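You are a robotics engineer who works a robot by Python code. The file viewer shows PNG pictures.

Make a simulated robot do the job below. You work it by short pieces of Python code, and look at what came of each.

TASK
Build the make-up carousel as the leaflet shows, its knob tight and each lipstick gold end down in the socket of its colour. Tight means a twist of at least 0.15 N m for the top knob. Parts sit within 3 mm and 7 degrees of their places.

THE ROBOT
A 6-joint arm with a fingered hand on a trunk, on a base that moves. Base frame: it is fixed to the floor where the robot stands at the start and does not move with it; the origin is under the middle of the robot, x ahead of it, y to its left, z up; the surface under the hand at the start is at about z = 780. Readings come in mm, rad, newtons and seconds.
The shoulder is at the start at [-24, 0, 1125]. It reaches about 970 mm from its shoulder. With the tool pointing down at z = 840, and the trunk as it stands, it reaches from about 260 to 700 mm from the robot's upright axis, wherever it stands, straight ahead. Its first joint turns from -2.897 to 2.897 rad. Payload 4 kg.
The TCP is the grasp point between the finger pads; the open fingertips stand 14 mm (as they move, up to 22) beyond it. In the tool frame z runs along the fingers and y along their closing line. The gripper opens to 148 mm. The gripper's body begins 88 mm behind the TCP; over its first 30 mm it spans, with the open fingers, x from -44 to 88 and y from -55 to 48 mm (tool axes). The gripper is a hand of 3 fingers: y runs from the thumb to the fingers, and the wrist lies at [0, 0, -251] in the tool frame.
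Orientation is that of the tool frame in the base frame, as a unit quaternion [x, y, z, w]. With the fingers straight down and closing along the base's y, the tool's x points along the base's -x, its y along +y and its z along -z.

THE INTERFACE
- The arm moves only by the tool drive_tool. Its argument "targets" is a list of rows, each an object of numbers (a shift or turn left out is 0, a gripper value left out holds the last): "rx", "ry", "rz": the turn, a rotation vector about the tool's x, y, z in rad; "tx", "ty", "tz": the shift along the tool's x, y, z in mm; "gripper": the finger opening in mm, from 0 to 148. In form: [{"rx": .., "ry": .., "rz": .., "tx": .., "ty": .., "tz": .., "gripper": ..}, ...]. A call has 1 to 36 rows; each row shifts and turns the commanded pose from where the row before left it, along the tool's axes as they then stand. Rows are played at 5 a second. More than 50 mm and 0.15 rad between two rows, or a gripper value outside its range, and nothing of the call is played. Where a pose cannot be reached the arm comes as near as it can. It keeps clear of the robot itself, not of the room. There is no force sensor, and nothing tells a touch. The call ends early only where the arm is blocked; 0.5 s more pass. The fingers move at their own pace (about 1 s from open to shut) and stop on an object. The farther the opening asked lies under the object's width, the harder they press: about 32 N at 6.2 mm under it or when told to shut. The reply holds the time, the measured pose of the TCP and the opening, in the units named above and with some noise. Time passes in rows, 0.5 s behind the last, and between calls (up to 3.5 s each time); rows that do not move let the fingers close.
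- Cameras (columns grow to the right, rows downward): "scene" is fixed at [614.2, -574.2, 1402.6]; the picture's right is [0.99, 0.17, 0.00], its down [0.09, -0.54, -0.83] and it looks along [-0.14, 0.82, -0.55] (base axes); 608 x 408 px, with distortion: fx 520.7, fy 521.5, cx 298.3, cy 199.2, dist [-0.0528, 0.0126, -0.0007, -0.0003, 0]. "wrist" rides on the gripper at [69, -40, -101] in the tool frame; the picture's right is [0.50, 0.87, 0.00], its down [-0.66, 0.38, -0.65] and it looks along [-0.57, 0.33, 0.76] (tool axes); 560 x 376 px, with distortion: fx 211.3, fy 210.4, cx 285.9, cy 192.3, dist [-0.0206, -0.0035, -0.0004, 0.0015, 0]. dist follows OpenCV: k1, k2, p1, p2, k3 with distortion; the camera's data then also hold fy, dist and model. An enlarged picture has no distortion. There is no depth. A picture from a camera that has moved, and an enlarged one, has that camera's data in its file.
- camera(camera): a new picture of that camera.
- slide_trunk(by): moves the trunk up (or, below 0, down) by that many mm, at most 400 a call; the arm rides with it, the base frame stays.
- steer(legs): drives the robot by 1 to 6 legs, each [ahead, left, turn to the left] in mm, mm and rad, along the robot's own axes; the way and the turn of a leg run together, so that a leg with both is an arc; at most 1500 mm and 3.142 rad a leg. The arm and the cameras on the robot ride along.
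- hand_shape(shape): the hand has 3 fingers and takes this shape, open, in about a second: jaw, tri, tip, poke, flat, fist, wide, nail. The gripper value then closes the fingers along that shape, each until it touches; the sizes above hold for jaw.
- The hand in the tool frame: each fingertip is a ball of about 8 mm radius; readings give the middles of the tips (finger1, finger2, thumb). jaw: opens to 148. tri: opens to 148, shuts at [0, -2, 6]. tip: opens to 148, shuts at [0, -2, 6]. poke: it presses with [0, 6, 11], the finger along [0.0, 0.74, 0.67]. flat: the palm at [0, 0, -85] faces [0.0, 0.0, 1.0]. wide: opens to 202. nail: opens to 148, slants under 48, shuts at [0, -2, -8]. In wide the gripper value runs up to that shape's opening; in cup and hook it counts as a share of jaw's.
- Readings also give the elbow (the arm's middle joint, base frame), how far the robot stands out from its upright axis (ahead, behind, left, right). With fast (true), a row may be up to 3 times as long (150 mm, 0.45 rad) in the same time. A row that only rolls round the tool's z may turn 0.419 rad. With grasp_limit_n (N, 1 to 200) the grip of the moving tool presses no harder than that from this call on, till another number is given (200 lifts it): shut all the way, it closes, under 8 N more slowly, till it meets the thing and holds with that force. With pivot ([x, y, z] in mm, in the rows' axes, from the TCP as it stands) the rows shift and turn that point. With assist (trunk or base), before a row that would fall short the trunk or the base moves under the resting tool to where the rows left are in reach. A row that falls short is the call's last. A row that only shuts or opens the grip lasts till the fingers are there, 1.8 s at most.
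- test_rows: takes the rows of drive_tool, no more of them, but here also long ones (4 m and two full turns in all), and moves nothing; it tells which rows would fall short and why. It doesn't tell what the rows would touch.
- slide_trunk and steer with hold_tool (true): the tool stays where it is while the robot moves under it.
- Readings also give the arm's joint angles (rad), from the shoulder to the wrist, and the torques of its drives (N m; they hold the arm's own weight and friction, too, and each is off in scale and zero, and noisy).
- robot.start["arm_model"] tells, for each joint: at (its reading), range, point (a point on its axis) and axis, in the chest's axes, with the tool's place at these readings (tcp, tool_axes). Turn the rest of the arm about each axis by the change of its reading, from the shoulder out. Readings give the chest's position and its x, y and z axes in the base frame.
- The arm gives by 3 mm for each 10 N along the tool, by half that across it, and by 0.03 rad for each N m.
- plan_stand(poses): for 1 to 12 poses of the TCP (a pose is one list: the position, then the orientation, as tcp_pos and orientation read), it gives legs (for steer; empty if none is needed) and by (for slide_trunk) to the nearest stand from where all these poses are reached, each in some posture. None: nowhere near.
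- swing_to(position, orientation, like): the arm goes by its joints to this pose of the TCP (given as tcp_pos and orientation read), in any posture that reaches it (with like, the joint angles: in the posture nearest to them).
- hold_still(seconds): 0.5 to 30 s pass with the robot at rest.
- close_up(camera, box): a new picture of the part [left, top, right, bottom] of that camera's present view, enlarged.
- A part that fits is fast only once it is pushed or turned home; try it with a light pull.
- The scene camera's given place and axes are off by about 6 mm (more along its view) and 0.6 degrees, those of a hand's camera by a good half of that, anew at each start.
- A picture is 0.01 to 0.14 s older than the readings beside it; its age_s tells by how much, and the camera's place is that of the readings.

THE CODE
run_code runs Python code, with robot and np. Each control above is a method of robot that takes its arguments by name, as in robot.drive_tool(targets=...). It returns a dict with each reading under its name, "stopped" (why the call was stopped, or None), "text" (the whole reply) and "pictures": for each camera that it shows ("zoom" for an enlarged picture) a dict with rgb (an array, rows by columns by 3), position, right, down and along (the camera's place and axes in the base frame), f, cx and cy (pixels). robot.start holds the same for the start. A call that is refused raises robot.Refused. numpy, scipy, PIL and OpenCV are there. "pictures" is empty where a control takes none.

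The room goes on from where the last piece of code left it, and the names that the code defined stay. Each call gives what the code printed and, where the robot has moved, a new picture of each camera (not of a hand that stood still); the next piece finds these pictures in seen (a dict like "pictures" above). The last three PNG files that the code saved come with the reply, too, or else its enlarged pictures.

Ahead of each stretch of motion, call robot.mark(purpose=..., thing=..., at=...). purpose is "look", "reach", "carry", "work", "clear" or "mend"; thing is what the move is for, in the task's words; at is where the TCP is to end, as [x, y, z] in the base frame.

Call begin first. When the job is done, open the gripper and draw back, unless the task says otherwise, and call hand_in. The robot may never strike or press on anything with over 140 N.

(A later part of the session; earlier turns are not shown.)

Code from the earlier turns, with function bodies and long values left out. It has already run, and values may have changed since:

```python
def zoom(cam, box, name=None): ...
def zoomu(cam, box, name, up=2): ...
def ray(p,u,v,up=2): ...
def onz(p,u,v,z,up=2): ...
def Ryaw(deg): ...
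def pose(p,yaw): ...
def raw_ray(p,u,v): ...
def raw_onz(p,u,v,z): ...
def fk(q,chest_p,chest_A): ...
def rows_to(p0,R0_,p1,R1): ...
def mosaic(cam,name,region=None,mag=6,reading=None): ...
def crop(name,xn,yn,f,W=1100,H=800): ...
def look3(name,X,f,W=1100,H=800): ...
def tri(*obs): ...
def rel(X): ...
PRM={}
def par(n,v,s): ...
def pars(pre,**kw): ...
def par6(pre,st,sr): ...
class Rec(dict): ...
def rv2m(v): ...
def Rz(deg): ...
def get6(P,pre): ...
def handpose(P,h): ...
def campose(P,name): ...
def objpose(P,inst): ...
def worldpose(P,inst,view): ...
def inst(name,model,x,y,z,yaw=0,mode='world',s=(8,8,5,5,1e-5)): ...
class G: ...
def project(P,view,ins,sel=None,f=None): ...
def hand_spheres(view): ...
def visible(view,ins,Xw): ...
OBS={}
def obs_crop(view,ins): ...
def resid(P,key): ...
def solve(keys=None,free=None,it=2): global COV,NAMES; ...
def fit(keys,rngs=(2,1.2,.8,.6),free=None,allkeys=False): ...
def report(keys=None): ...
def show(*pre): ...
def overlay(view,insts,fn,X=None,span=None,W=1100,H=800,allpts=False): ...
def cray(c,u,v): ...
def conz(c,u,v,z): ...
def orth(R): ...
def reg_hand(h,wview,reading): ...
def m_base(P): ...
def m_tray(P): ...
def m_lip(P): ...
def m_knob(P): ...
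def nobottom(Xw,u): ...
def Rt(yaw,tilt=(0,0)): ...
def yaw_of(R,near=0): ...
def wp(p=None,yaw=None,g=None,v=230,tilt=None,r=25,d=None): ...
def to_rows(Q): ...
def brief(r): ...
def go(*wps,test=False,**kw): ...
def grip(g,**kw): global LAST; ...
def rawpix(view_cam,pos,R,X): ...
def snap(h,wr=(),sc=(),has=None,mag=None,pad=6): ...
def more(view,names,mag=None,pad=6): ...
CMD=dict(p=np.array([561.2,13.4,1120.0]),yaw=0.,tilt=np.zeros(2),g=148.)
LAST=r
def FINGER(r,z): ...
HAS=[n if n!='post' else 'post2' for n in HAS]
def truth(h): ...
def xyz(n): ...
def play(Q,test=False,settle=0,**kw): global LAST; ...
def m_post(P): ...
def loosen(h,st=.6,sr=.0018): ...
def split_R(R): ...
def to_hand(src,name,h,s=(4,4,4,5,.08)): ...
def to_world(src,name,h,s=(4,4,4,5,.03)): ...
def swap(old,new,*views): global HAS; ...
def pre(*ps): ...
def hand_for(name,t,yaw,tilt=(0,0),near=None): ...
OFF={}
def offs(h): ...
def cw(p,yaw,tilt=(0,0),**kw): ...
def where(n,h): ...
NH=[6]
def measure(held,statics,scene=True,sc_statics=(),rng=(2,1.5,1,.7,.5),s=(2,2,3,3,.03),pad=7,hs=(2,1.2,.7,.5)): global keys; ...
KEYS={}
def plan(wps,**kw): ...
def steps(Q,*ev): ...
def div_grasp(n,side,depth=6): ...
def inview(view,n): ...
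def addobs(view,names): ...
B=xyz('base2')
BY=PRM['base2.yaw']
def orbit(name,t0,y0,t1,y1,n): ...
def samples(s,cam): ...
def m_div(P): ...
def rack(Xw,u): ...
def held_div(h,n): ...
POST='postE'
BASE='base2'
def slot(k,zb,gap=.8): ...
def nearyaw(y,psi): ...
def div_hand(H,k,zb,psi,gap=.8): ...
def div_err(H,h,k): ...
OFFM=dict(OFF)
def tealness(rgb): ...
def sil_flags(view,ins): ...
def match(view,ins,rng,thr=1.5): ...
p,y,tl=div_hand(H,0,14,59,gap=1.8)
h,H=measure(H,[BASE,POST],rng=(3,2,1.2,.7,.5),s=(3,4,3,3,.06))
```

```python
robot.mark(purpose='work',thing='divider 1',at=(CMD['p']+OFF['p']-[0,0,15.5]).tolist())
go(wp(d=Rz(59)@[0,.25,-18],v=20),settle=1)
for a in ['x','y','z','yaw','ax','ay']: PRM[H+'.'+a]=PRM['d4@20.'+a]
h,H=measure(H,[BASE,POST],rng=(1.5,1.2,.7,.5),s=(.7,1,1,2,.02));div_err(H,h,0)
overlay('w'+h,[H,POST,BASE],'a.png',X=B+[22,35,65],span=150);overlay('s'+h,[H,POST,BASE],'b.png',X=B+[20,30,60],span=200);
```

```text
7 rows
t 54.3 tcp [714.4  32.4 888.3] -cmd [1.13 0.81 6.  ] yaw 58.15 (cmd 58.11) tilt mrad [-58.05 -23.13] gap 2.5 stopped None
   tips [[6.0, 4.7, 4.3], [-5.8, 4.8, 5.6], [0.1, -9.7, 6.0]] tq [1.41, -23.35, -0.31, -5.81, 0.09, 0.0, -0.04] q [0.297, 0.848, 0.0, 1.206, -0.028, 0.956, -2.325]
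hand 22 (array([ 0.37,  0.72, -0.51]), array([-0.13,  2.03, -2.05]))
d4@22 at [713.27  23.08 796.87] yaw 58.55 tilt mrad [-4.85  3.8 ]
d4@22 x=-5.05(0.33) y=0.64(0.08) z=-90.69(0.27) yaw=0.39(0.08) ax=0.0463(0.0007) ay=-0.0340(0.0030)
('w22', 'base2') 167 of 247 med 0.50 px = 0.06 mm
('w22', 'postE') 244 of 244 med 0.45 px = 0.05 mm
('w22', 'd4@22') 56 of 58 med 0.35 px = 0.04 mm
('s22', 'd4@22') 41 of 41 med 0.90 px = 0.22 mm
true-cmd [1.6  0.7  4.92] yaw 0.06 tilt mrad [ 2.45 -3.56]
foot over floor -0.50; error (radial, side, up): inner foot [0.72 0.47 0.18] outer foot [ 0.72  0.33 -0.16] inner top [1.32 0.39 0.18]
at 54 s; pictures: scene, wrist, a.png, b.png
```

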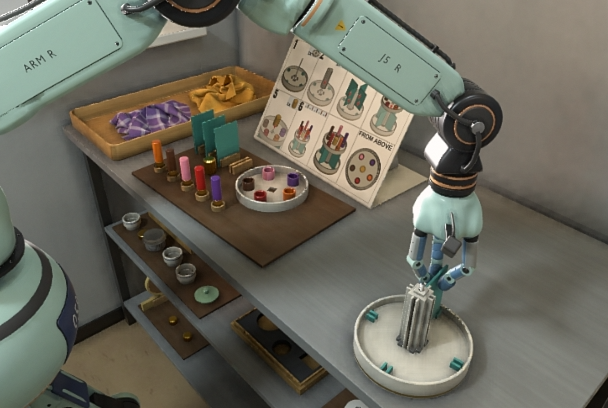

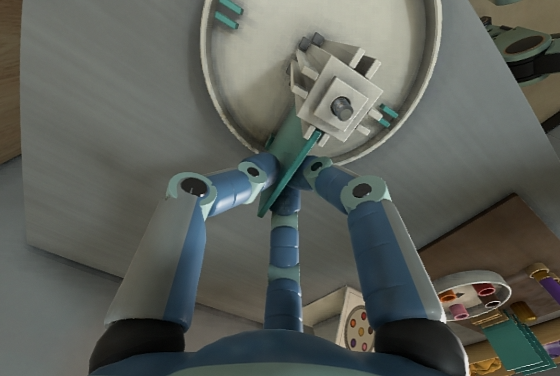

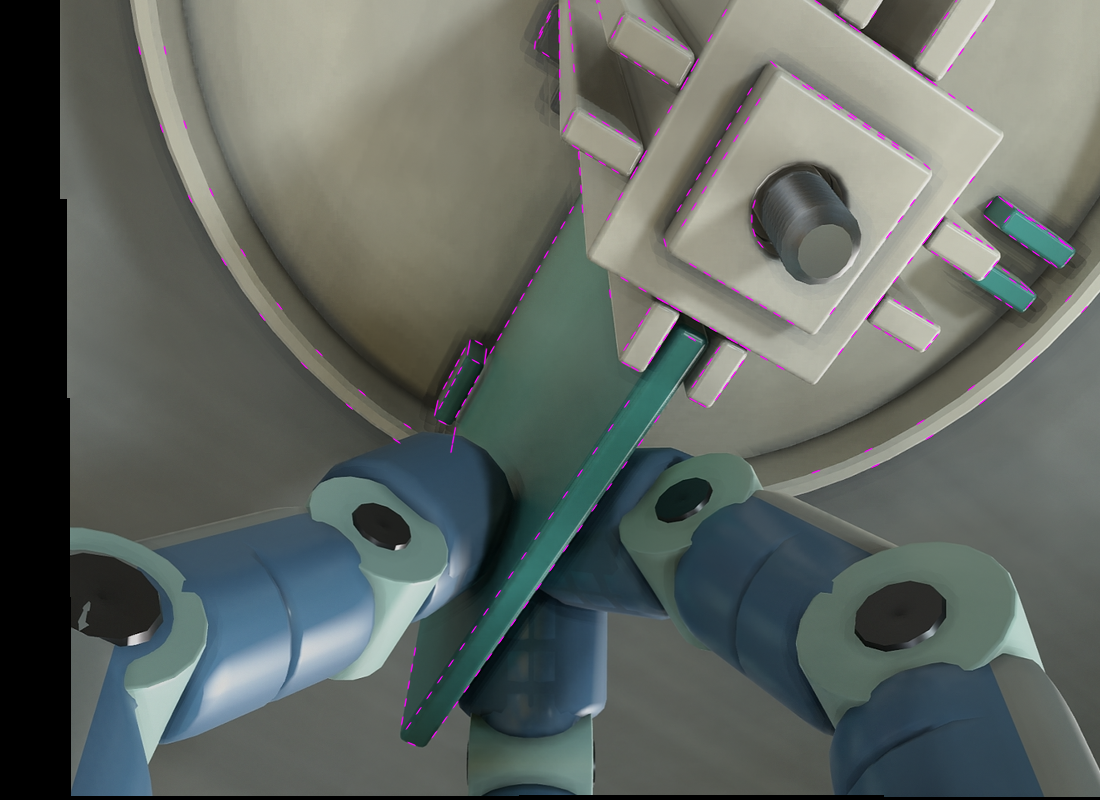

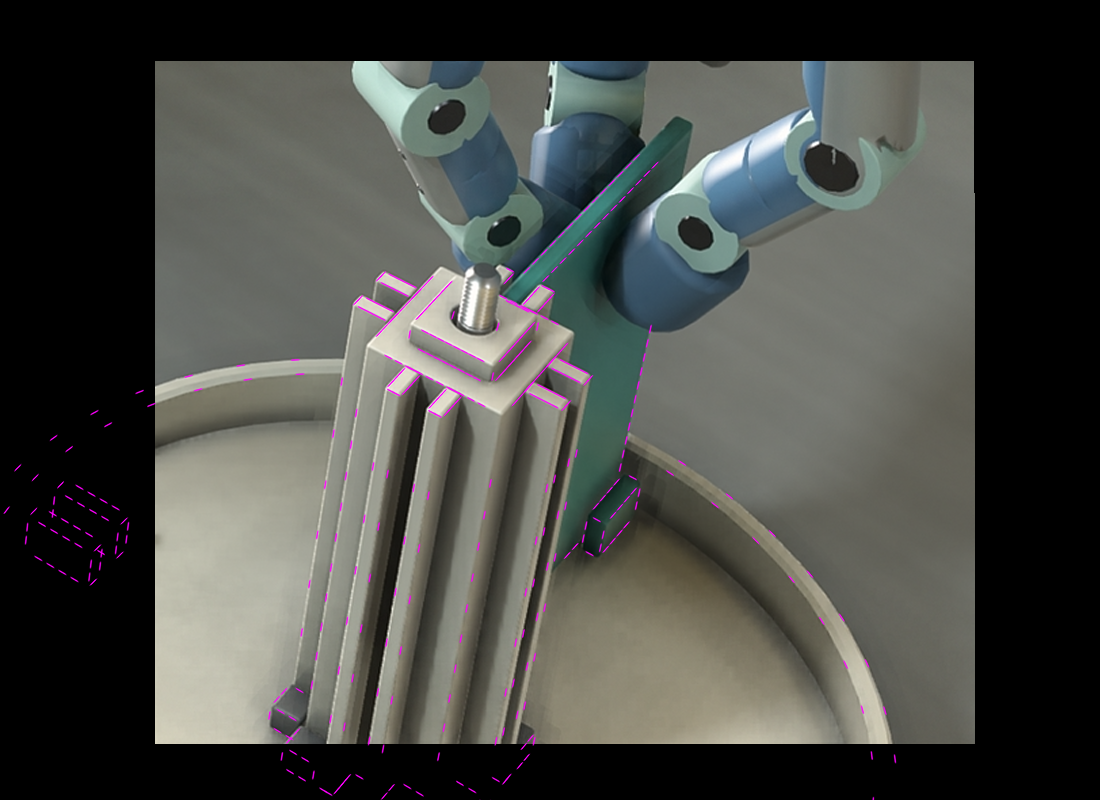

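```python
def release(g,up=2.5,limit=None):
    Q=np.array([np.r_[CMD['p'],CMD['yaw'],CMD['tilt'],CMD['g']]]*3);Q[1:,2]+=up;Q[2:,6]=g
    r=play(Q);rad=np.array([np.hypot(t[0],t[1]) for t in r['fingertips']]);print('tip radii',rad);return np.ptp(rad)<2.5
def div_grasp(n,side,depth=6):
    t,R=objpose(PRM,n);y=PRM[n+'.yaw'];top=t+R@[0,0,PRM['D.h']-12];return top+Rz(y)@[7.5*side,2.8,12-depth],y
robot.mark(purpose='clear',thing='divider 1',at=(CMD['p']+OFF['p']).tolist())
to_world(H,'e1',h,s=(1,1,.3,1,.01));swap(H,'e1')
ok=release(20)
def to_rack(n,side,label):
    OFF.update(OFFM);g,y=div_grasp(n,side);print(g,y)
    robot.mark(purpose='reach',thing=label,at=(g+[0,0,24]).tolist())
    Q=plan([wp(d=[0,0,75],v=150,r=35),cw(g+[25,-30,70],y,r=40),cw(g+[0,0,24],y,v=120)]);steps(Q,(7,32))
    play(Q,settle=1)
    NH[0]+=1;h=str(NH[0]);st=[s for s in ['knob','tray','brown','pink','orange']];snap(h,wr=['knob','brown','pink','orange',n],sc=[n,BASE,POST]);loosen(h)
    ks=addobs('w'+h,['knob','brown','pink','orange']);fit(ks,(2,1.2,.7),free=pre('h_'+h))
    kd=addobs('w'+h,[n])+addobs('s'+h,[n])
    for k in kd: OBS[k]['excl']=rack
    fit(kd,(3,2,1.2,.7,.5),free=pre(n));report(ks+kd);show(n);offs(h);KEYS[h]=ks+kd
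    g,y=div_grasp(n,side);print('hand',truth(h)[0],'grasp',g,y)
    overlay('w'+h,[n,'knob'],'a.png',X=g,span=170);overlay('s'+h,[BASE,POST]+[e for e in HAS if e[0]=='e'],'b.png',X=B+[0,0,50],span=240);return h,g,y
if ok:
    OFFB=dict(p=np.array([1.4,.8,1.8]),yaw=.1,tilt=np.array([0,-.002]))
    h,g,y=to_rack('d3',-1,'divider 2')
```

```text
2 rows
t 55.6 tcp [714.3  32.4 887.9] -cmd [1.03 0.81 3.1 ] yaw 58.15 (cmd 58.11) tilt mrad [-59.02 -21.38] gap 21.6 stopped None
   tips [[14.9, 9.4, 5.3], [-15.0, 8.8, 5.7], [0.1, -18.5, 5.4]] tq [1.75, -27.11, -0.43, -8.33, -0.04, -0.02, -0.09] q [0.297, 0.846, 0.0, 1.208, -0.028, 0.956, -2.325]
tip radii [17.62 17.39 18.5 ]
[259.65 473.15 877.32] 54.01445567201593
20 rows
t 60.0 tcp [258.5 472.4 900. ] -cmd [-2.36 -0.52  0.31] yaw 54.26 (cmd 54.00) tilt mrad [-5.38  1.74] gap 33.9 stopped None
   tips [[21.1, 11.9, 4.6], [-20.8, 12.3, 5.7], [-0.2, -23.6, 6.0]] tq [-0.09, -25.76, -0.58, -7.78, 0.19, -0.04, -0.18] q [-0.761, 0.777, 0.0, 1.372, -0.115, 0.906, -1.15]
hand 23 (array([ 2.26,  1.95, -0.63]), array([ 0.16, -0.49, -1.47]))
('w23', 'knob') 52 of 62 med 0.35 px = 0.05 mm
('w23', 'orange') 64 of 64 med 0.54 px = 0.06 mm
('w23', 'd3') 89 of 127 med 0.45 px = 0.07 mm
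('s23', 'd3') 77 of 116 med 0.73 px = 0.29 mm
d3 x=268.39(0.12) y=475.72(0.44) z=785.64(0.09) yaw=54.24(0.07) ax=-0.0189(0.0045) ay=-0.0197(0.0016)
true-cmd [-1.15  0.76 -0.01] yaw 0.19 tilt mrad [-0.84  1.  ]
hand [259.71 473.68 899.68] grasp [260.04 472.89 877.42] 54.23528450593874
at 60 s; pictures: scene, wrist, a.png, b.png
```

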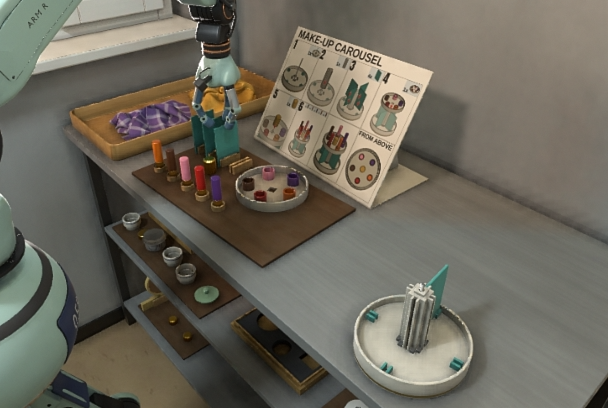

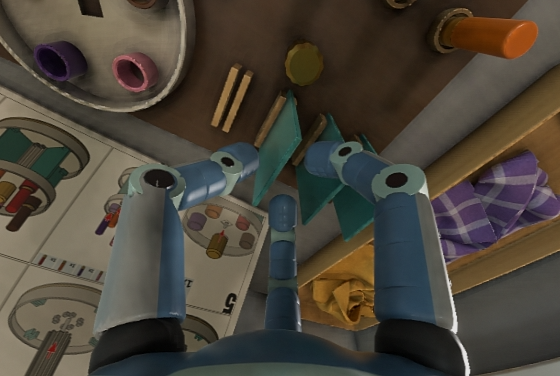

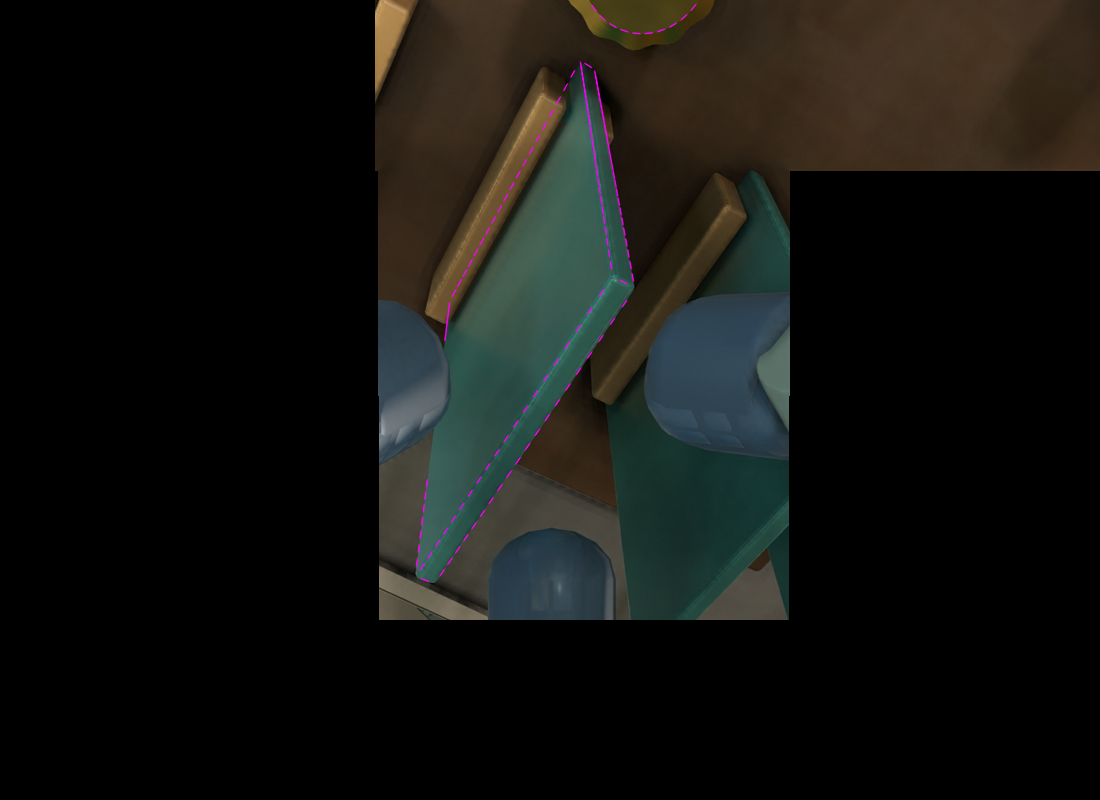

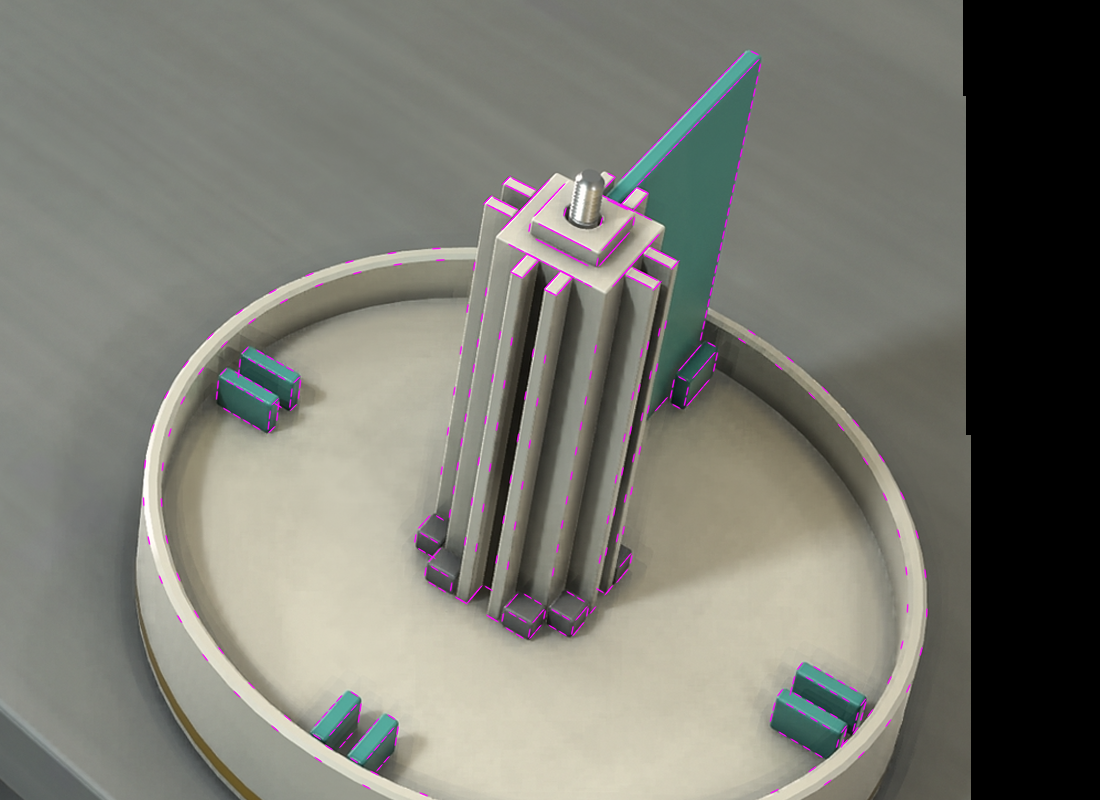

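```python
def pick_div(n,g,y,label,side):
    robot.mark(purpose='reach',thing=label,at=g.tolist())
    go(cw(g,y,v=60));r=grip(0,grasp_limit_n=7)
    NH[0]+=1;h=str(NH[0]);snap(h,wr=[n,'knob'],sc=[n]);loosen(h)
    ks=addobs('w'+h,['knob'])
    if ks: fit(ks,(1.5,1,.6),free=pre('h_'+h))
    H=n+'@'+h;to_hand(n,H,h,s=(2,3,2,3,.04));swap(n,H,'w'+h,'s'+h)
    kh=addobs('w'+h,[H])+addobs('s'+h,[H])
    for k in kh: OBS[k]['excl']=rack
    fit(kh,(4,3,2,1.2,.7,.5),free=pre(H));report(ks+kh);show(H);overlay('w'+h,[H],'c.png',X=g,span=150);return H
def carry_div(H,k,psi,label,appr=(-45,55,28)):
    global OFFM
    OFFM=dict(OFF);OFF.update(OFFB)
    p,y,tl=div_hand(H,k,106,psi,gap=2);print(p,y,tl)
    robot.mark(purpose='carry',thing=label,at=p.tolist())
    go(wp(d=[0,0,95],v=110,r=50),cw(p+appr,y,tl,r=45),cw(p,y,tl,v=100),settle=2)
    return check_div(H,k,rng=(5,4,3,2,1.2,.7,.5),s=(5,5,3,3,.06))
def check_div(H,k,rng=(2,1.2,.7,.5),s=(1,2,1,2,.02)):
    h,H=measure(H,[BASE,POST],rng=rng,s=s);div_err(H,h,k);t,_=worldpose(PRM,H,'w'+h)
    overlay('w'+h,[H,POST,BASE],'a.png',X=t+[0,0,35],span=190);overlay('s'+h,[H,POST],'b.png',X=t+[0,0,40],span=200);return h,H
H=pick_div('d3',g,y,'divider 2',-1)
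if abs(LAST['finger_gap']-3)<2 and abs(PRM[H+'.ax'])<.07:
    h,H=carry_div(H,1,-31,'divider 2')
```

```text
3 rows
t 61.2 tcp [261.3 469.7 878. ] -cmd [ 0.11 -2.43  0.57] yaw 54.26 (cmd 54.04) tilt mrad [ 3.6  -2.65] gap 33.9 stopped None
   tips [[21.1, 11.9, 4.6], [-20.8, 12.3, 5.7], [-0.2, -23.6, 6.0]] tq [-1.35, -24.98, -0.29, -8.12, 0.16, 0.01, -0.15] q [-0.756, 0.801, 0.0, 1.396, -0.126, 0.846, -1.145]
t 62.9 tcp [260.2 470.8 878.6] -cmd [-0.99 -1.33  1.17] yaw 54.26 (cmd 54.04) tilt mrad [-0.87 -2.69] gap 5.7 stopped None
   tips [[7.2, 4.9, 7.4], [-8.9, 4.6, 5.0], [-0.1, -13.6, 6.4]] tq [-0.63, -25.18, -0.31, -7.64, 0.05, 0.01, -0.09] q [-0.756, 0.803, 0.0, 1.393, -0.124, 0.852, -1.145]
hand 24 (array([-0.85,  0.05, -1.96]), array([2.39, 0.91, 0.02]))
('w24', 'knob') 50 of 62 med 0.47 px = 0.05 mm
('w24', 'd3@24') 91 of 124 med 0.37 px = 0.05 mm
('s24', 'd3@24') 74 of 114 med 0.37 px = 0.14 mm
d3@24 x=8.11(0.28) y=-4.24(0.22) z=-91.98(0.17) yaw=-0.64(0.06) ax=0.0119(0.0022) ay=0.0058(0.0029)
at 63 s; pictures: scene, wrist, c.png
```

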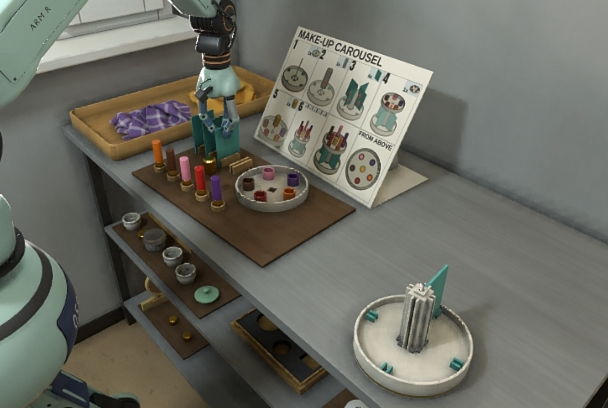

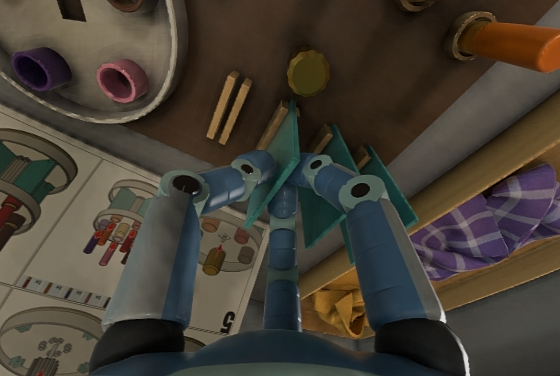

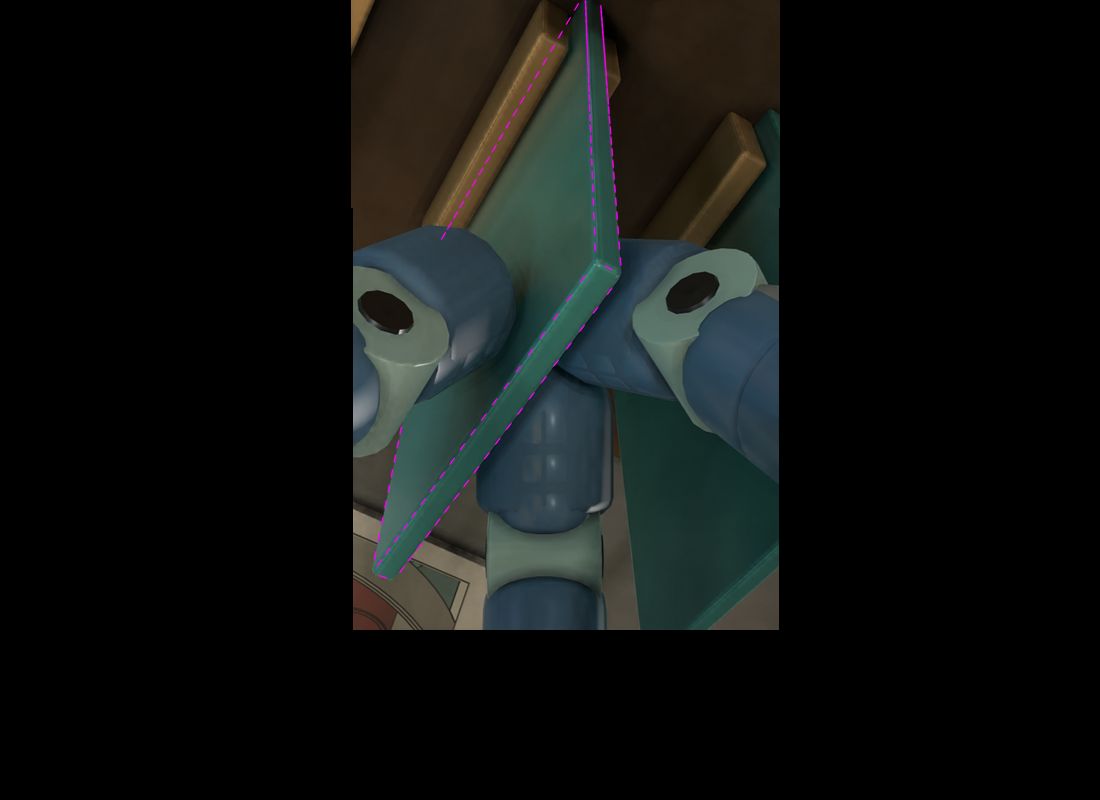

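```python
r=robot.hold_still(seconds=.5);LAST=r;brief(r)
```

```text
t 63.4 tcp [260.3 470.8 878.3] -cmd [-0.89 -1.33  0.87] yaw 54.26 (cmd 54.04) tilt mrad [-0.87 -2.69] gap 5.1 stopped None
   tips [[5.4, 3.5, 5.2], [-7.1, 3.3, 5.0], [0.3, -12.2, 5.4]] tq [-0.68, -25.8, -0.33, -7.76, 0.06, 0.03, -0.07] q [-0.756, 0.803, 0.0, 1.393, -0.124, 0.85, -1.145]
at 63 s; pictures: scene, wrist
```

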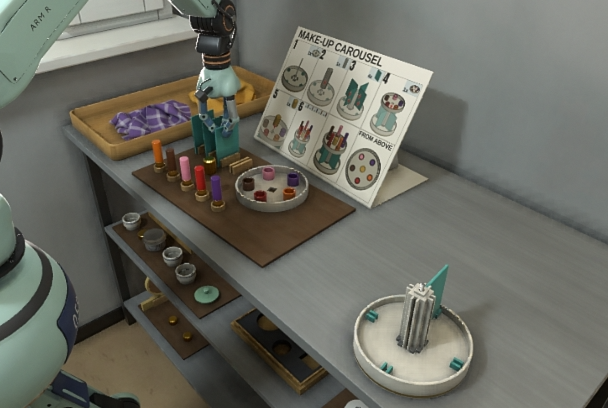

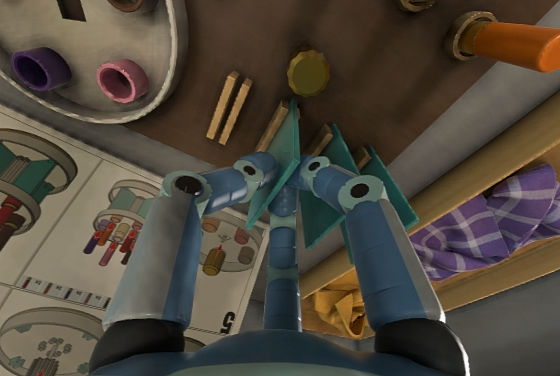

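```python
h,H=carry_div(H,1,-31,'divider 2')
```

```text
[643.91  15.77 995.25] -30.062809323728757 [-0.01  0.  ]
22 rows
t 67.8 tcp [643.1  15.1 996.5] -cmd [0.59 0.13 3.05] yaw -29.80 (cmd -30.16) tilt mrad [-10.7  -1.3] gap 5.2 stopped None
   tips [[5.4, 3.5, 5.2], [-7.1, 3.3, 5.0], [0.3, -12.2, 5.4]] tq [1.32, -23.23, -0.37, -8.04, -0.06, -0.02, 0.0] q [0.326, 0.511, 0.0, 1.508, 0.038, 0.998, -0.855]
hand 25 (array([ 0.61, -0.24,  0.77]), array([ 0.22, -0.8 , -1.24]))
d3@25 at [647.3   11.76 905.39] yaw -29.26 tilt mrad [49.39 19.55]
d3@25 x=5.20(0.11) y=-0.93(0.06) z=-91.75(0.17) yaw=0.55(0.06) ax=0.0417(0.0006) ay=0.0457(0.0014)
('w25', 'base2') 202 of 205 med 0.35 px = 0.08 mm
('w25', 'postE') 99 of 106 med 0.26 px = 0.05 mm
('w25', 'd3@25') 119 of 120 med 0.32 px = 0.04 mm
('s25', 'd3@25') 114 of 116 med 0.24 px = 0.06 mm
true-cmd [0.78 1.05 3.66] yaw 0.36 tilt mrad [ 3.61 -2.36]
foot over floor 108.01; error (radial, side, up): inner foot [ 4.97 -4.27 -1.21] outer foot [ 4.91 -2.83  1.09] inner top [ 0.86 -1.09 -1.35]
at 68 s; pictures: scene, wrist, a.png, b.png
```

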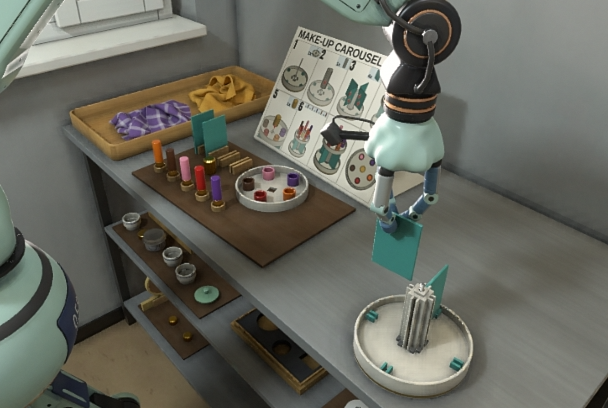

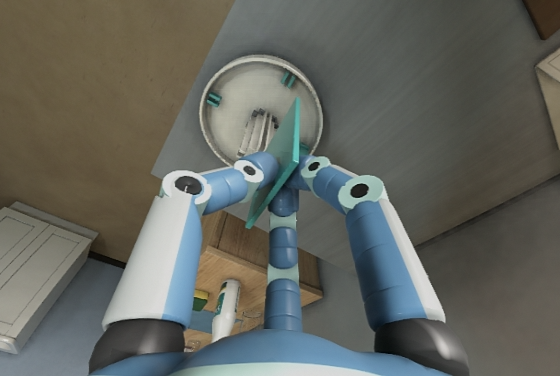

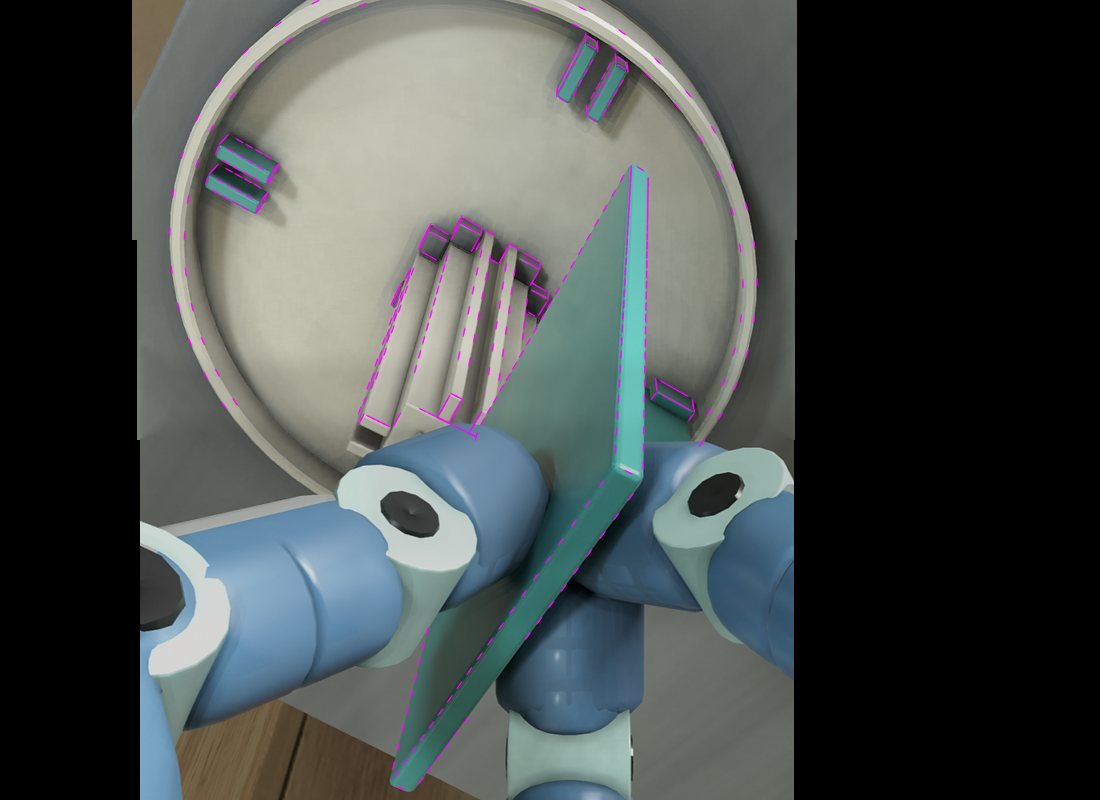

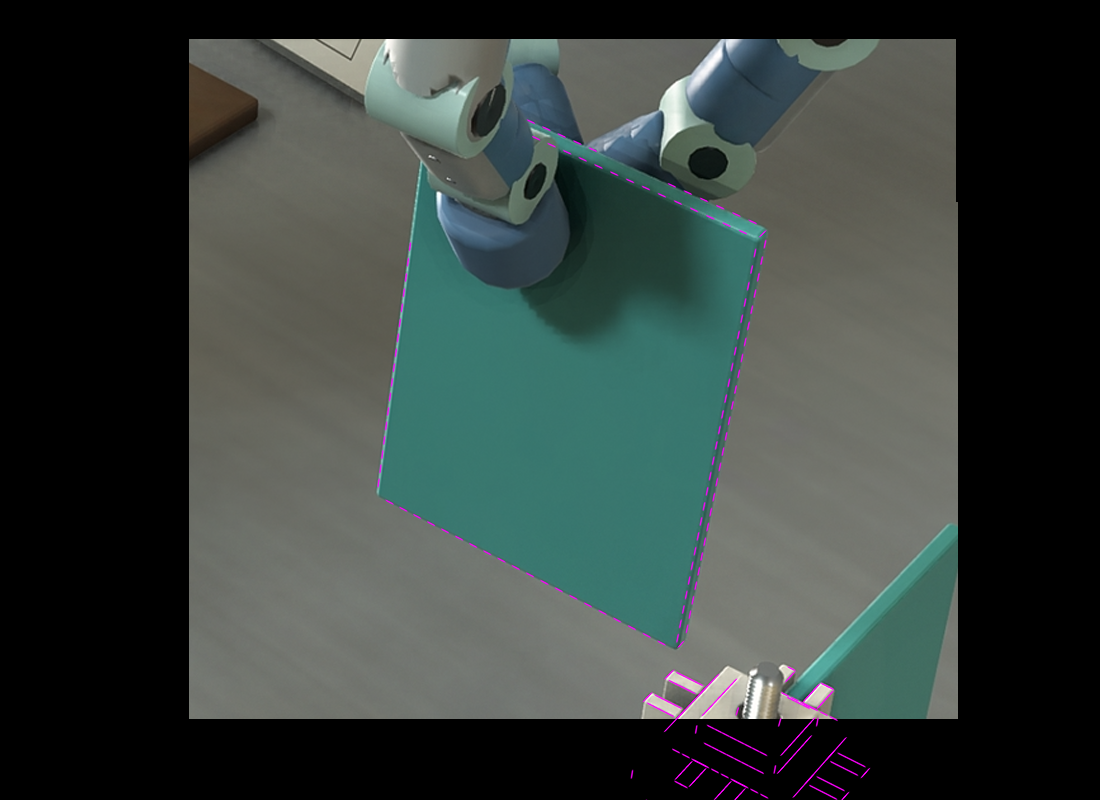

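```python
p,y,tl=div_hand(H,1,103,-31,gap=2.3)
robot.mark(purpose='carry',thing='divider 2',at=p.tolist())
go(cw(p,y,tl,v=25),settle=1)
h,H=check_div(H,1)
```

```text
6 rows
t 69.1 tcp [643.2  16.  992. ] -cmd [1.09 1.14 3.98] yaw -31.21 (cmd -31.61) tilt mrad [-60.61 -16.29] gap 5.2 stopped None
   tips [[5.4, 3.5, 5.2], [-7.1, 3.3, 5.0], [0.3, -12.2, 5.4]] tq [1.52, -22.54, -0.38, -8.14, -0.09, -0.01, -0.01] q [0.3, 0.515, 0.0, 1.52, -0.028, 0.977, -0.77]
hand 26 (array([-0.1 , -0.56, -1.03]), array([-0.43, -1.89, -0.82]))
d3@26 at [648.73   7.44 899.44] yaw -30.65 tilt mrad [1.47 1.73]
d3@26 x=5.07(0.11) y=-0.77(0.06) z=-91.86(0.16) yaw=0.56(0.06) ax=0.0432(0.0006) ay=0.0474(0.0014)
('w26', 'base2') 192 of 194 med 0.37 px = 0.09 mm
('w26', 'postE') 84 of 92 med 0.27 px = 0.05 mm
('w26', 'd3@26') 119 of 120 med 0.28 px = 0.04 mm
('s26', 'd3@26') 115 of 116 med 0.33 px = 0.08 mm
true-cmd [1.18 1.37 2.84] yaw 0.41 tilt mrad [ 2.95 -1.35]
foot over floor 102.06; error (radial, side, up): inner foot [ 1.5  -0.56 -0.07] outer foot [ 1.5  -0.51  0.06] inner top [ 1.28 -0.53 -0.07]
at 69 s; pictures: scene, wrist, a.png, b.png
```

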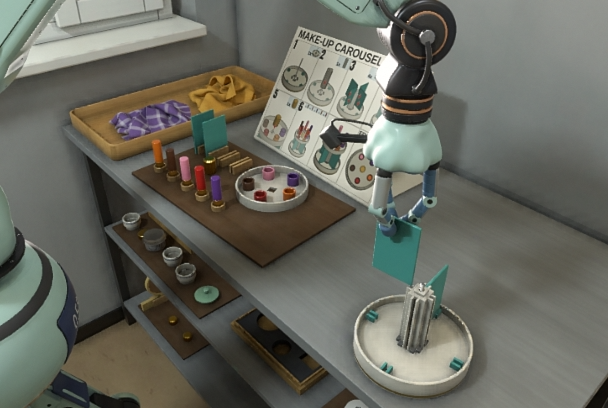

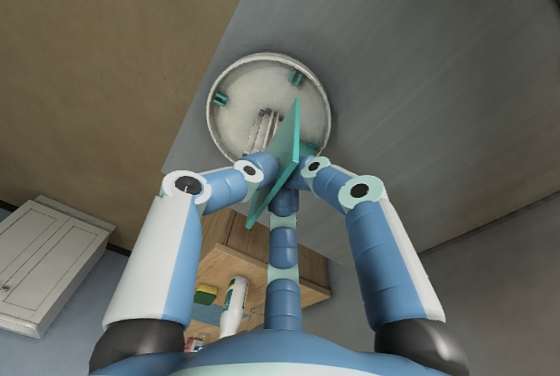

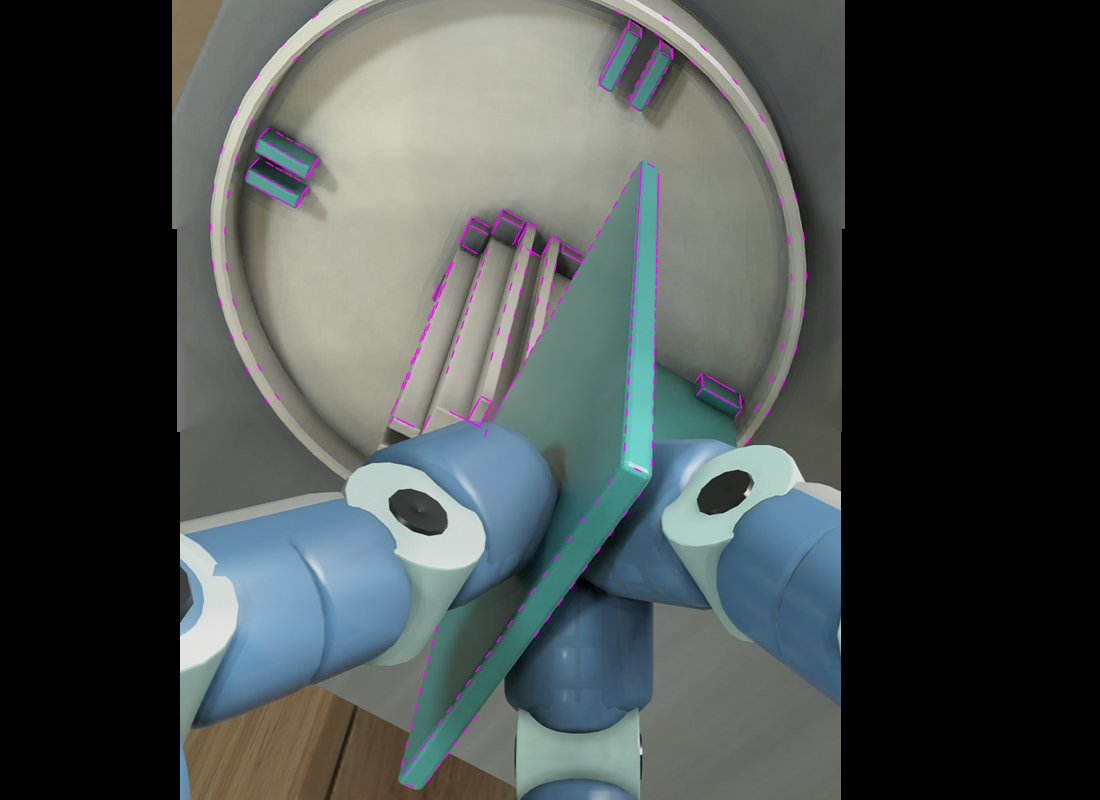

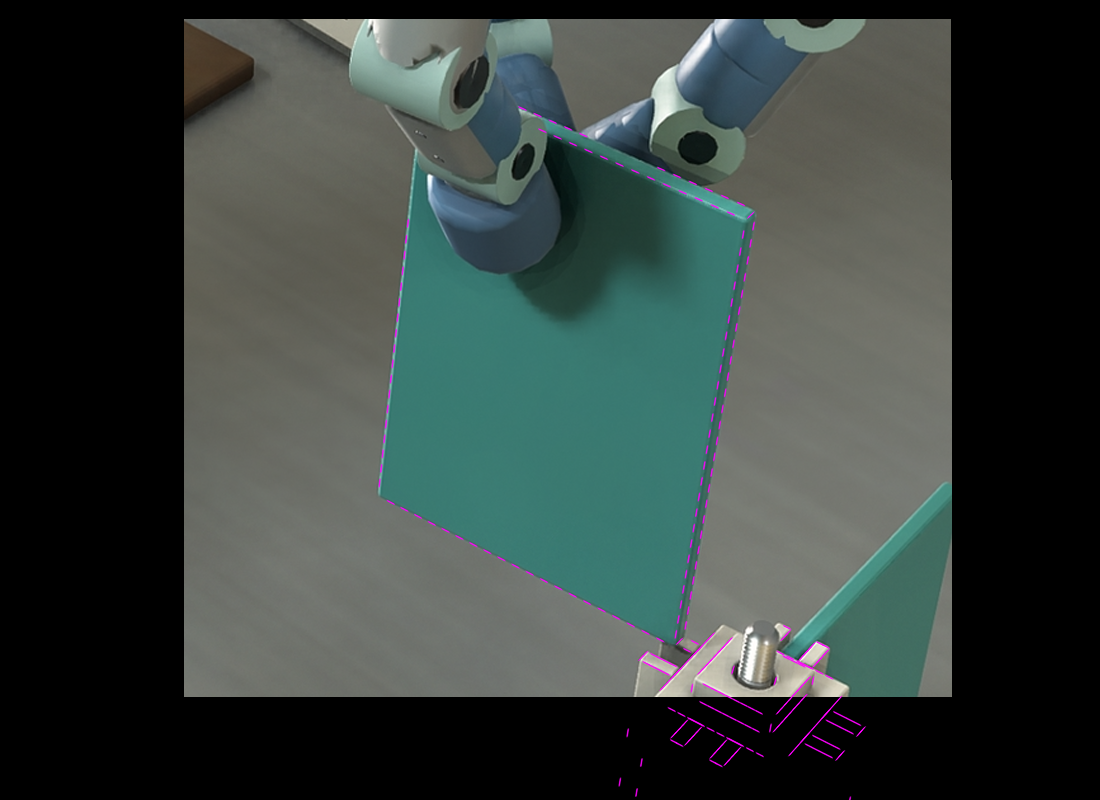

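```python
def nudge(k,rad,side,dz,v=16,settle=0,first=None):
    d=Rz(BY+90*k)@[rad,side,dz]
    if first: return go(wp(d=[d[0],d[1],-first],v=v,r=.5),wp(d=[0,0,dz+first],v=v),settle=settle)
    return go(wp(d=d,v=v),settle=settle)
robot.mark(purpose='carry',thing='divider 2',at=(p-[0,0,103]).tolist())
nudge(1,0,.5,-10,first=1.5)
h,H=check_div(H,1)
```

```text
4 rows
t 70.3 tcp [641.7  14.7 980.5] -cmd [-0.15  0.27  2.48] yaw -31.21 (cmd -31.61) tilt mrad [-60.61 -16.29] gap 5.2 stopped None
   tips [[5.4, 3.5, 5.2], [-7.1, 3.3, 5.0], [0.3, -12.2, 5.4]] tq [1.69, -22.81, -0.45, -8.16, -0.04, -0.02, -0.07] q [0.302, 0.527, 0.0, 1.532, -0.028, 0.953, -0.77]
hand 27 (array([0.5 , 0.33, 0.88]), array([-1.27, -0.75,  0.09]))
d3@27 at [648.05   6.68 889.13] yaw -30.62 tilt mrad [ 4.16 -1.04]
d3@27 x=5.16(0.12) y=-0.42(0.05) z=-91.80(0.16) yaw=0.61(0.06) ax=0.0474(0.0006) ay=0.0464(0.0014)
('w27', 'base2') 187 of 189 med 0.36 px = 0.08 mm
('w27', 'postE') 62 of 68 med 0.34 px = 0.07 mm
('w27', 'd3@27') 118 of 118 med 0.27 px = 0.04 mm
('s27', 'd3@27') 110 of 112 med 0.24 px = 0.06 mm
true-cmd [0.52 0.82 2.48] yaw 0.38 tilt mrad [ 2.55 -1.01]
foot over floor 91.76; error (radial, side, up): inner foot [ 1.7   0.43 -0.04] outer foot [1.7  0.51 0.03] inner top [ 1.58  0.83 -0.04]
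at 70 s; pictures: scene, wrist, a.png, b.png
```

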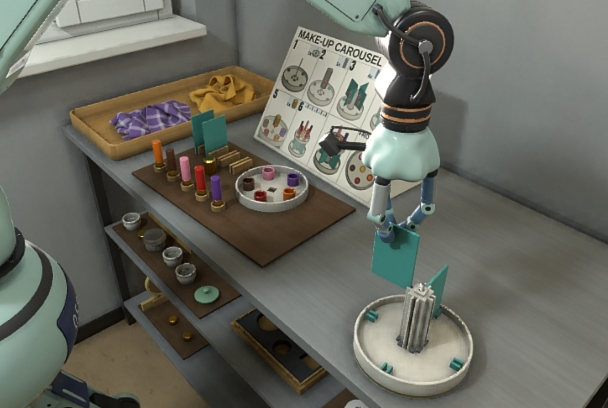

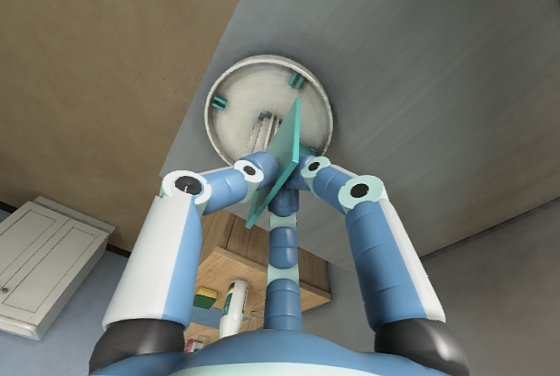

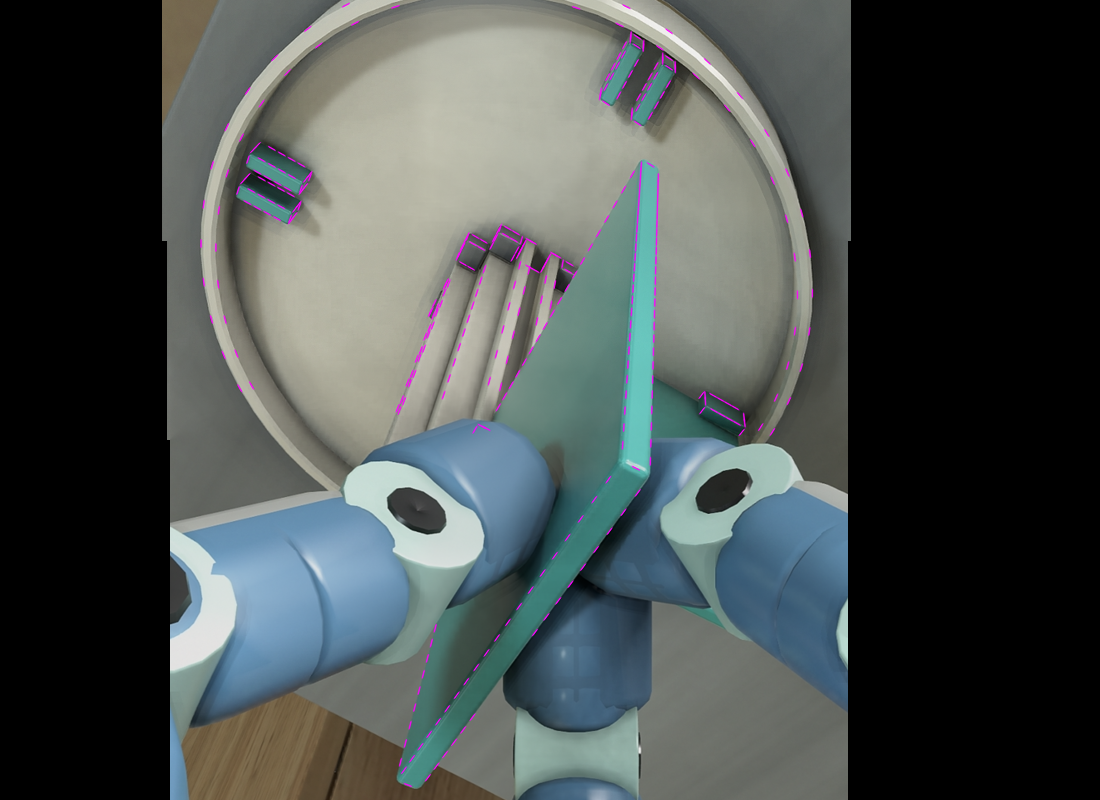

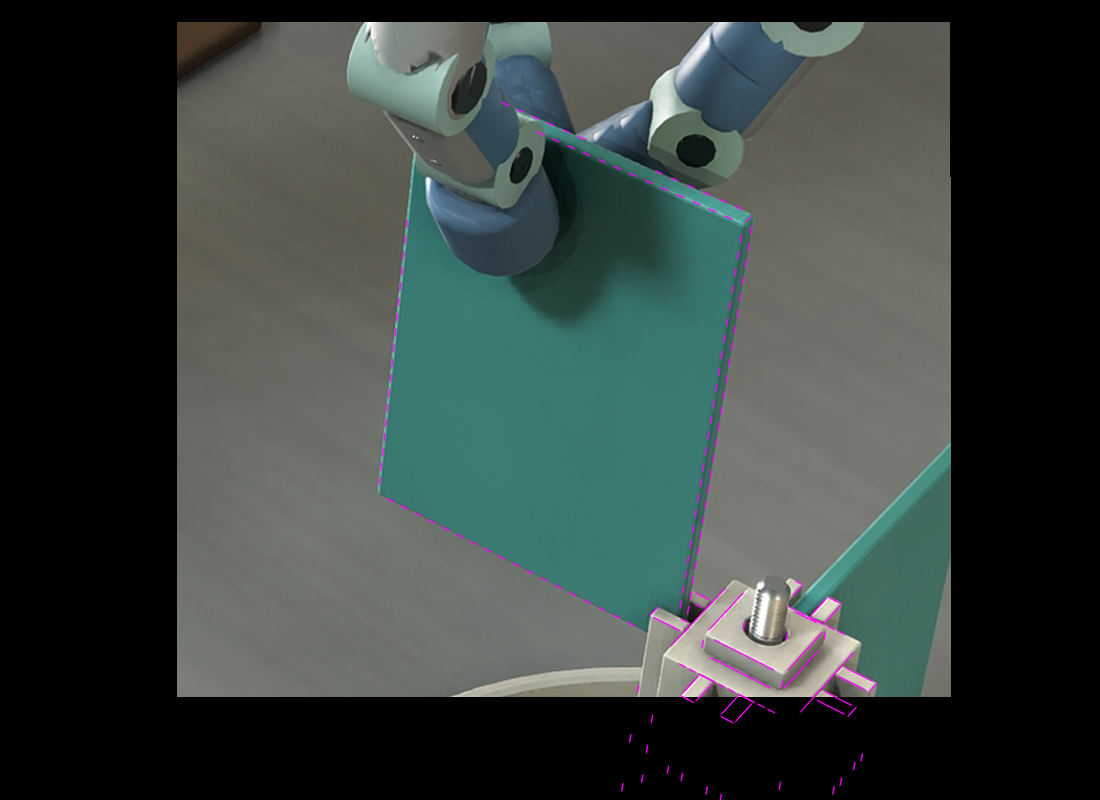

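```python
nudge(1,-1.0,-.5,-78,v=60,settle=1)
h,H=check_div(H,1)
```

```text
9 rows
t 72.3 tcp [644.5  16.2 902.2] -cmd [1.53 1.85 2.18] yaw -31.21 (cmd -31.61) tilt mrad [-60.61 -16.29] gap 5.2 stopped None
   tips [[5.4, 3.5, 5.2], [-7.1, 3.3, 5.0], [0.3, -12.2, 5.4]] tq [1.68, -23.71, -0.32, -7.4, 0.0, -0.04, -0.08] q [0.297, 0.649, 0.0, 1.564, -0.033, 0.801, -0.757]
hand 28 (array([ 0.72, -0.98,  0.93]), array([-0.29, -0.17, -2.44]))
d3@28 at [650.07   6.6  810.86] yaw -31.10 tilt mrad [0.88 3.1 ]
d3@28 x=5.00(0.10) y=-0.82(0.06) z=-91.75(0.11) yaw=0.24(0.07) ax=0.0434(0.0006) ay=0.0484(0.0015)
('w28', 'base2') 133 of 135 med 0.40 px = 0.07 mm
('w28', 'postE') 122 of 123 med 0.70 px = 0.10 mm
('w28', 'd3@28') 111 of 111 med 0.36 px = 0.05 mm
('s28', 'd3@28') 70 of 70 med 0.36 px = 0.09 mm
true-cmd [1.83 1.17 2.14] yaw 0.28 tilt mrad [ 1.66 -0.58]
foot over floor 13.48; error (radial, side, up): inner foot [-0.05 -0.36 -0.09] outer foot [-0.05 -0.68  0.08] inner top [-0.36 -0.44 -0.09]
at 72 s; pictures: scene, wrist, a.png, b.png
```

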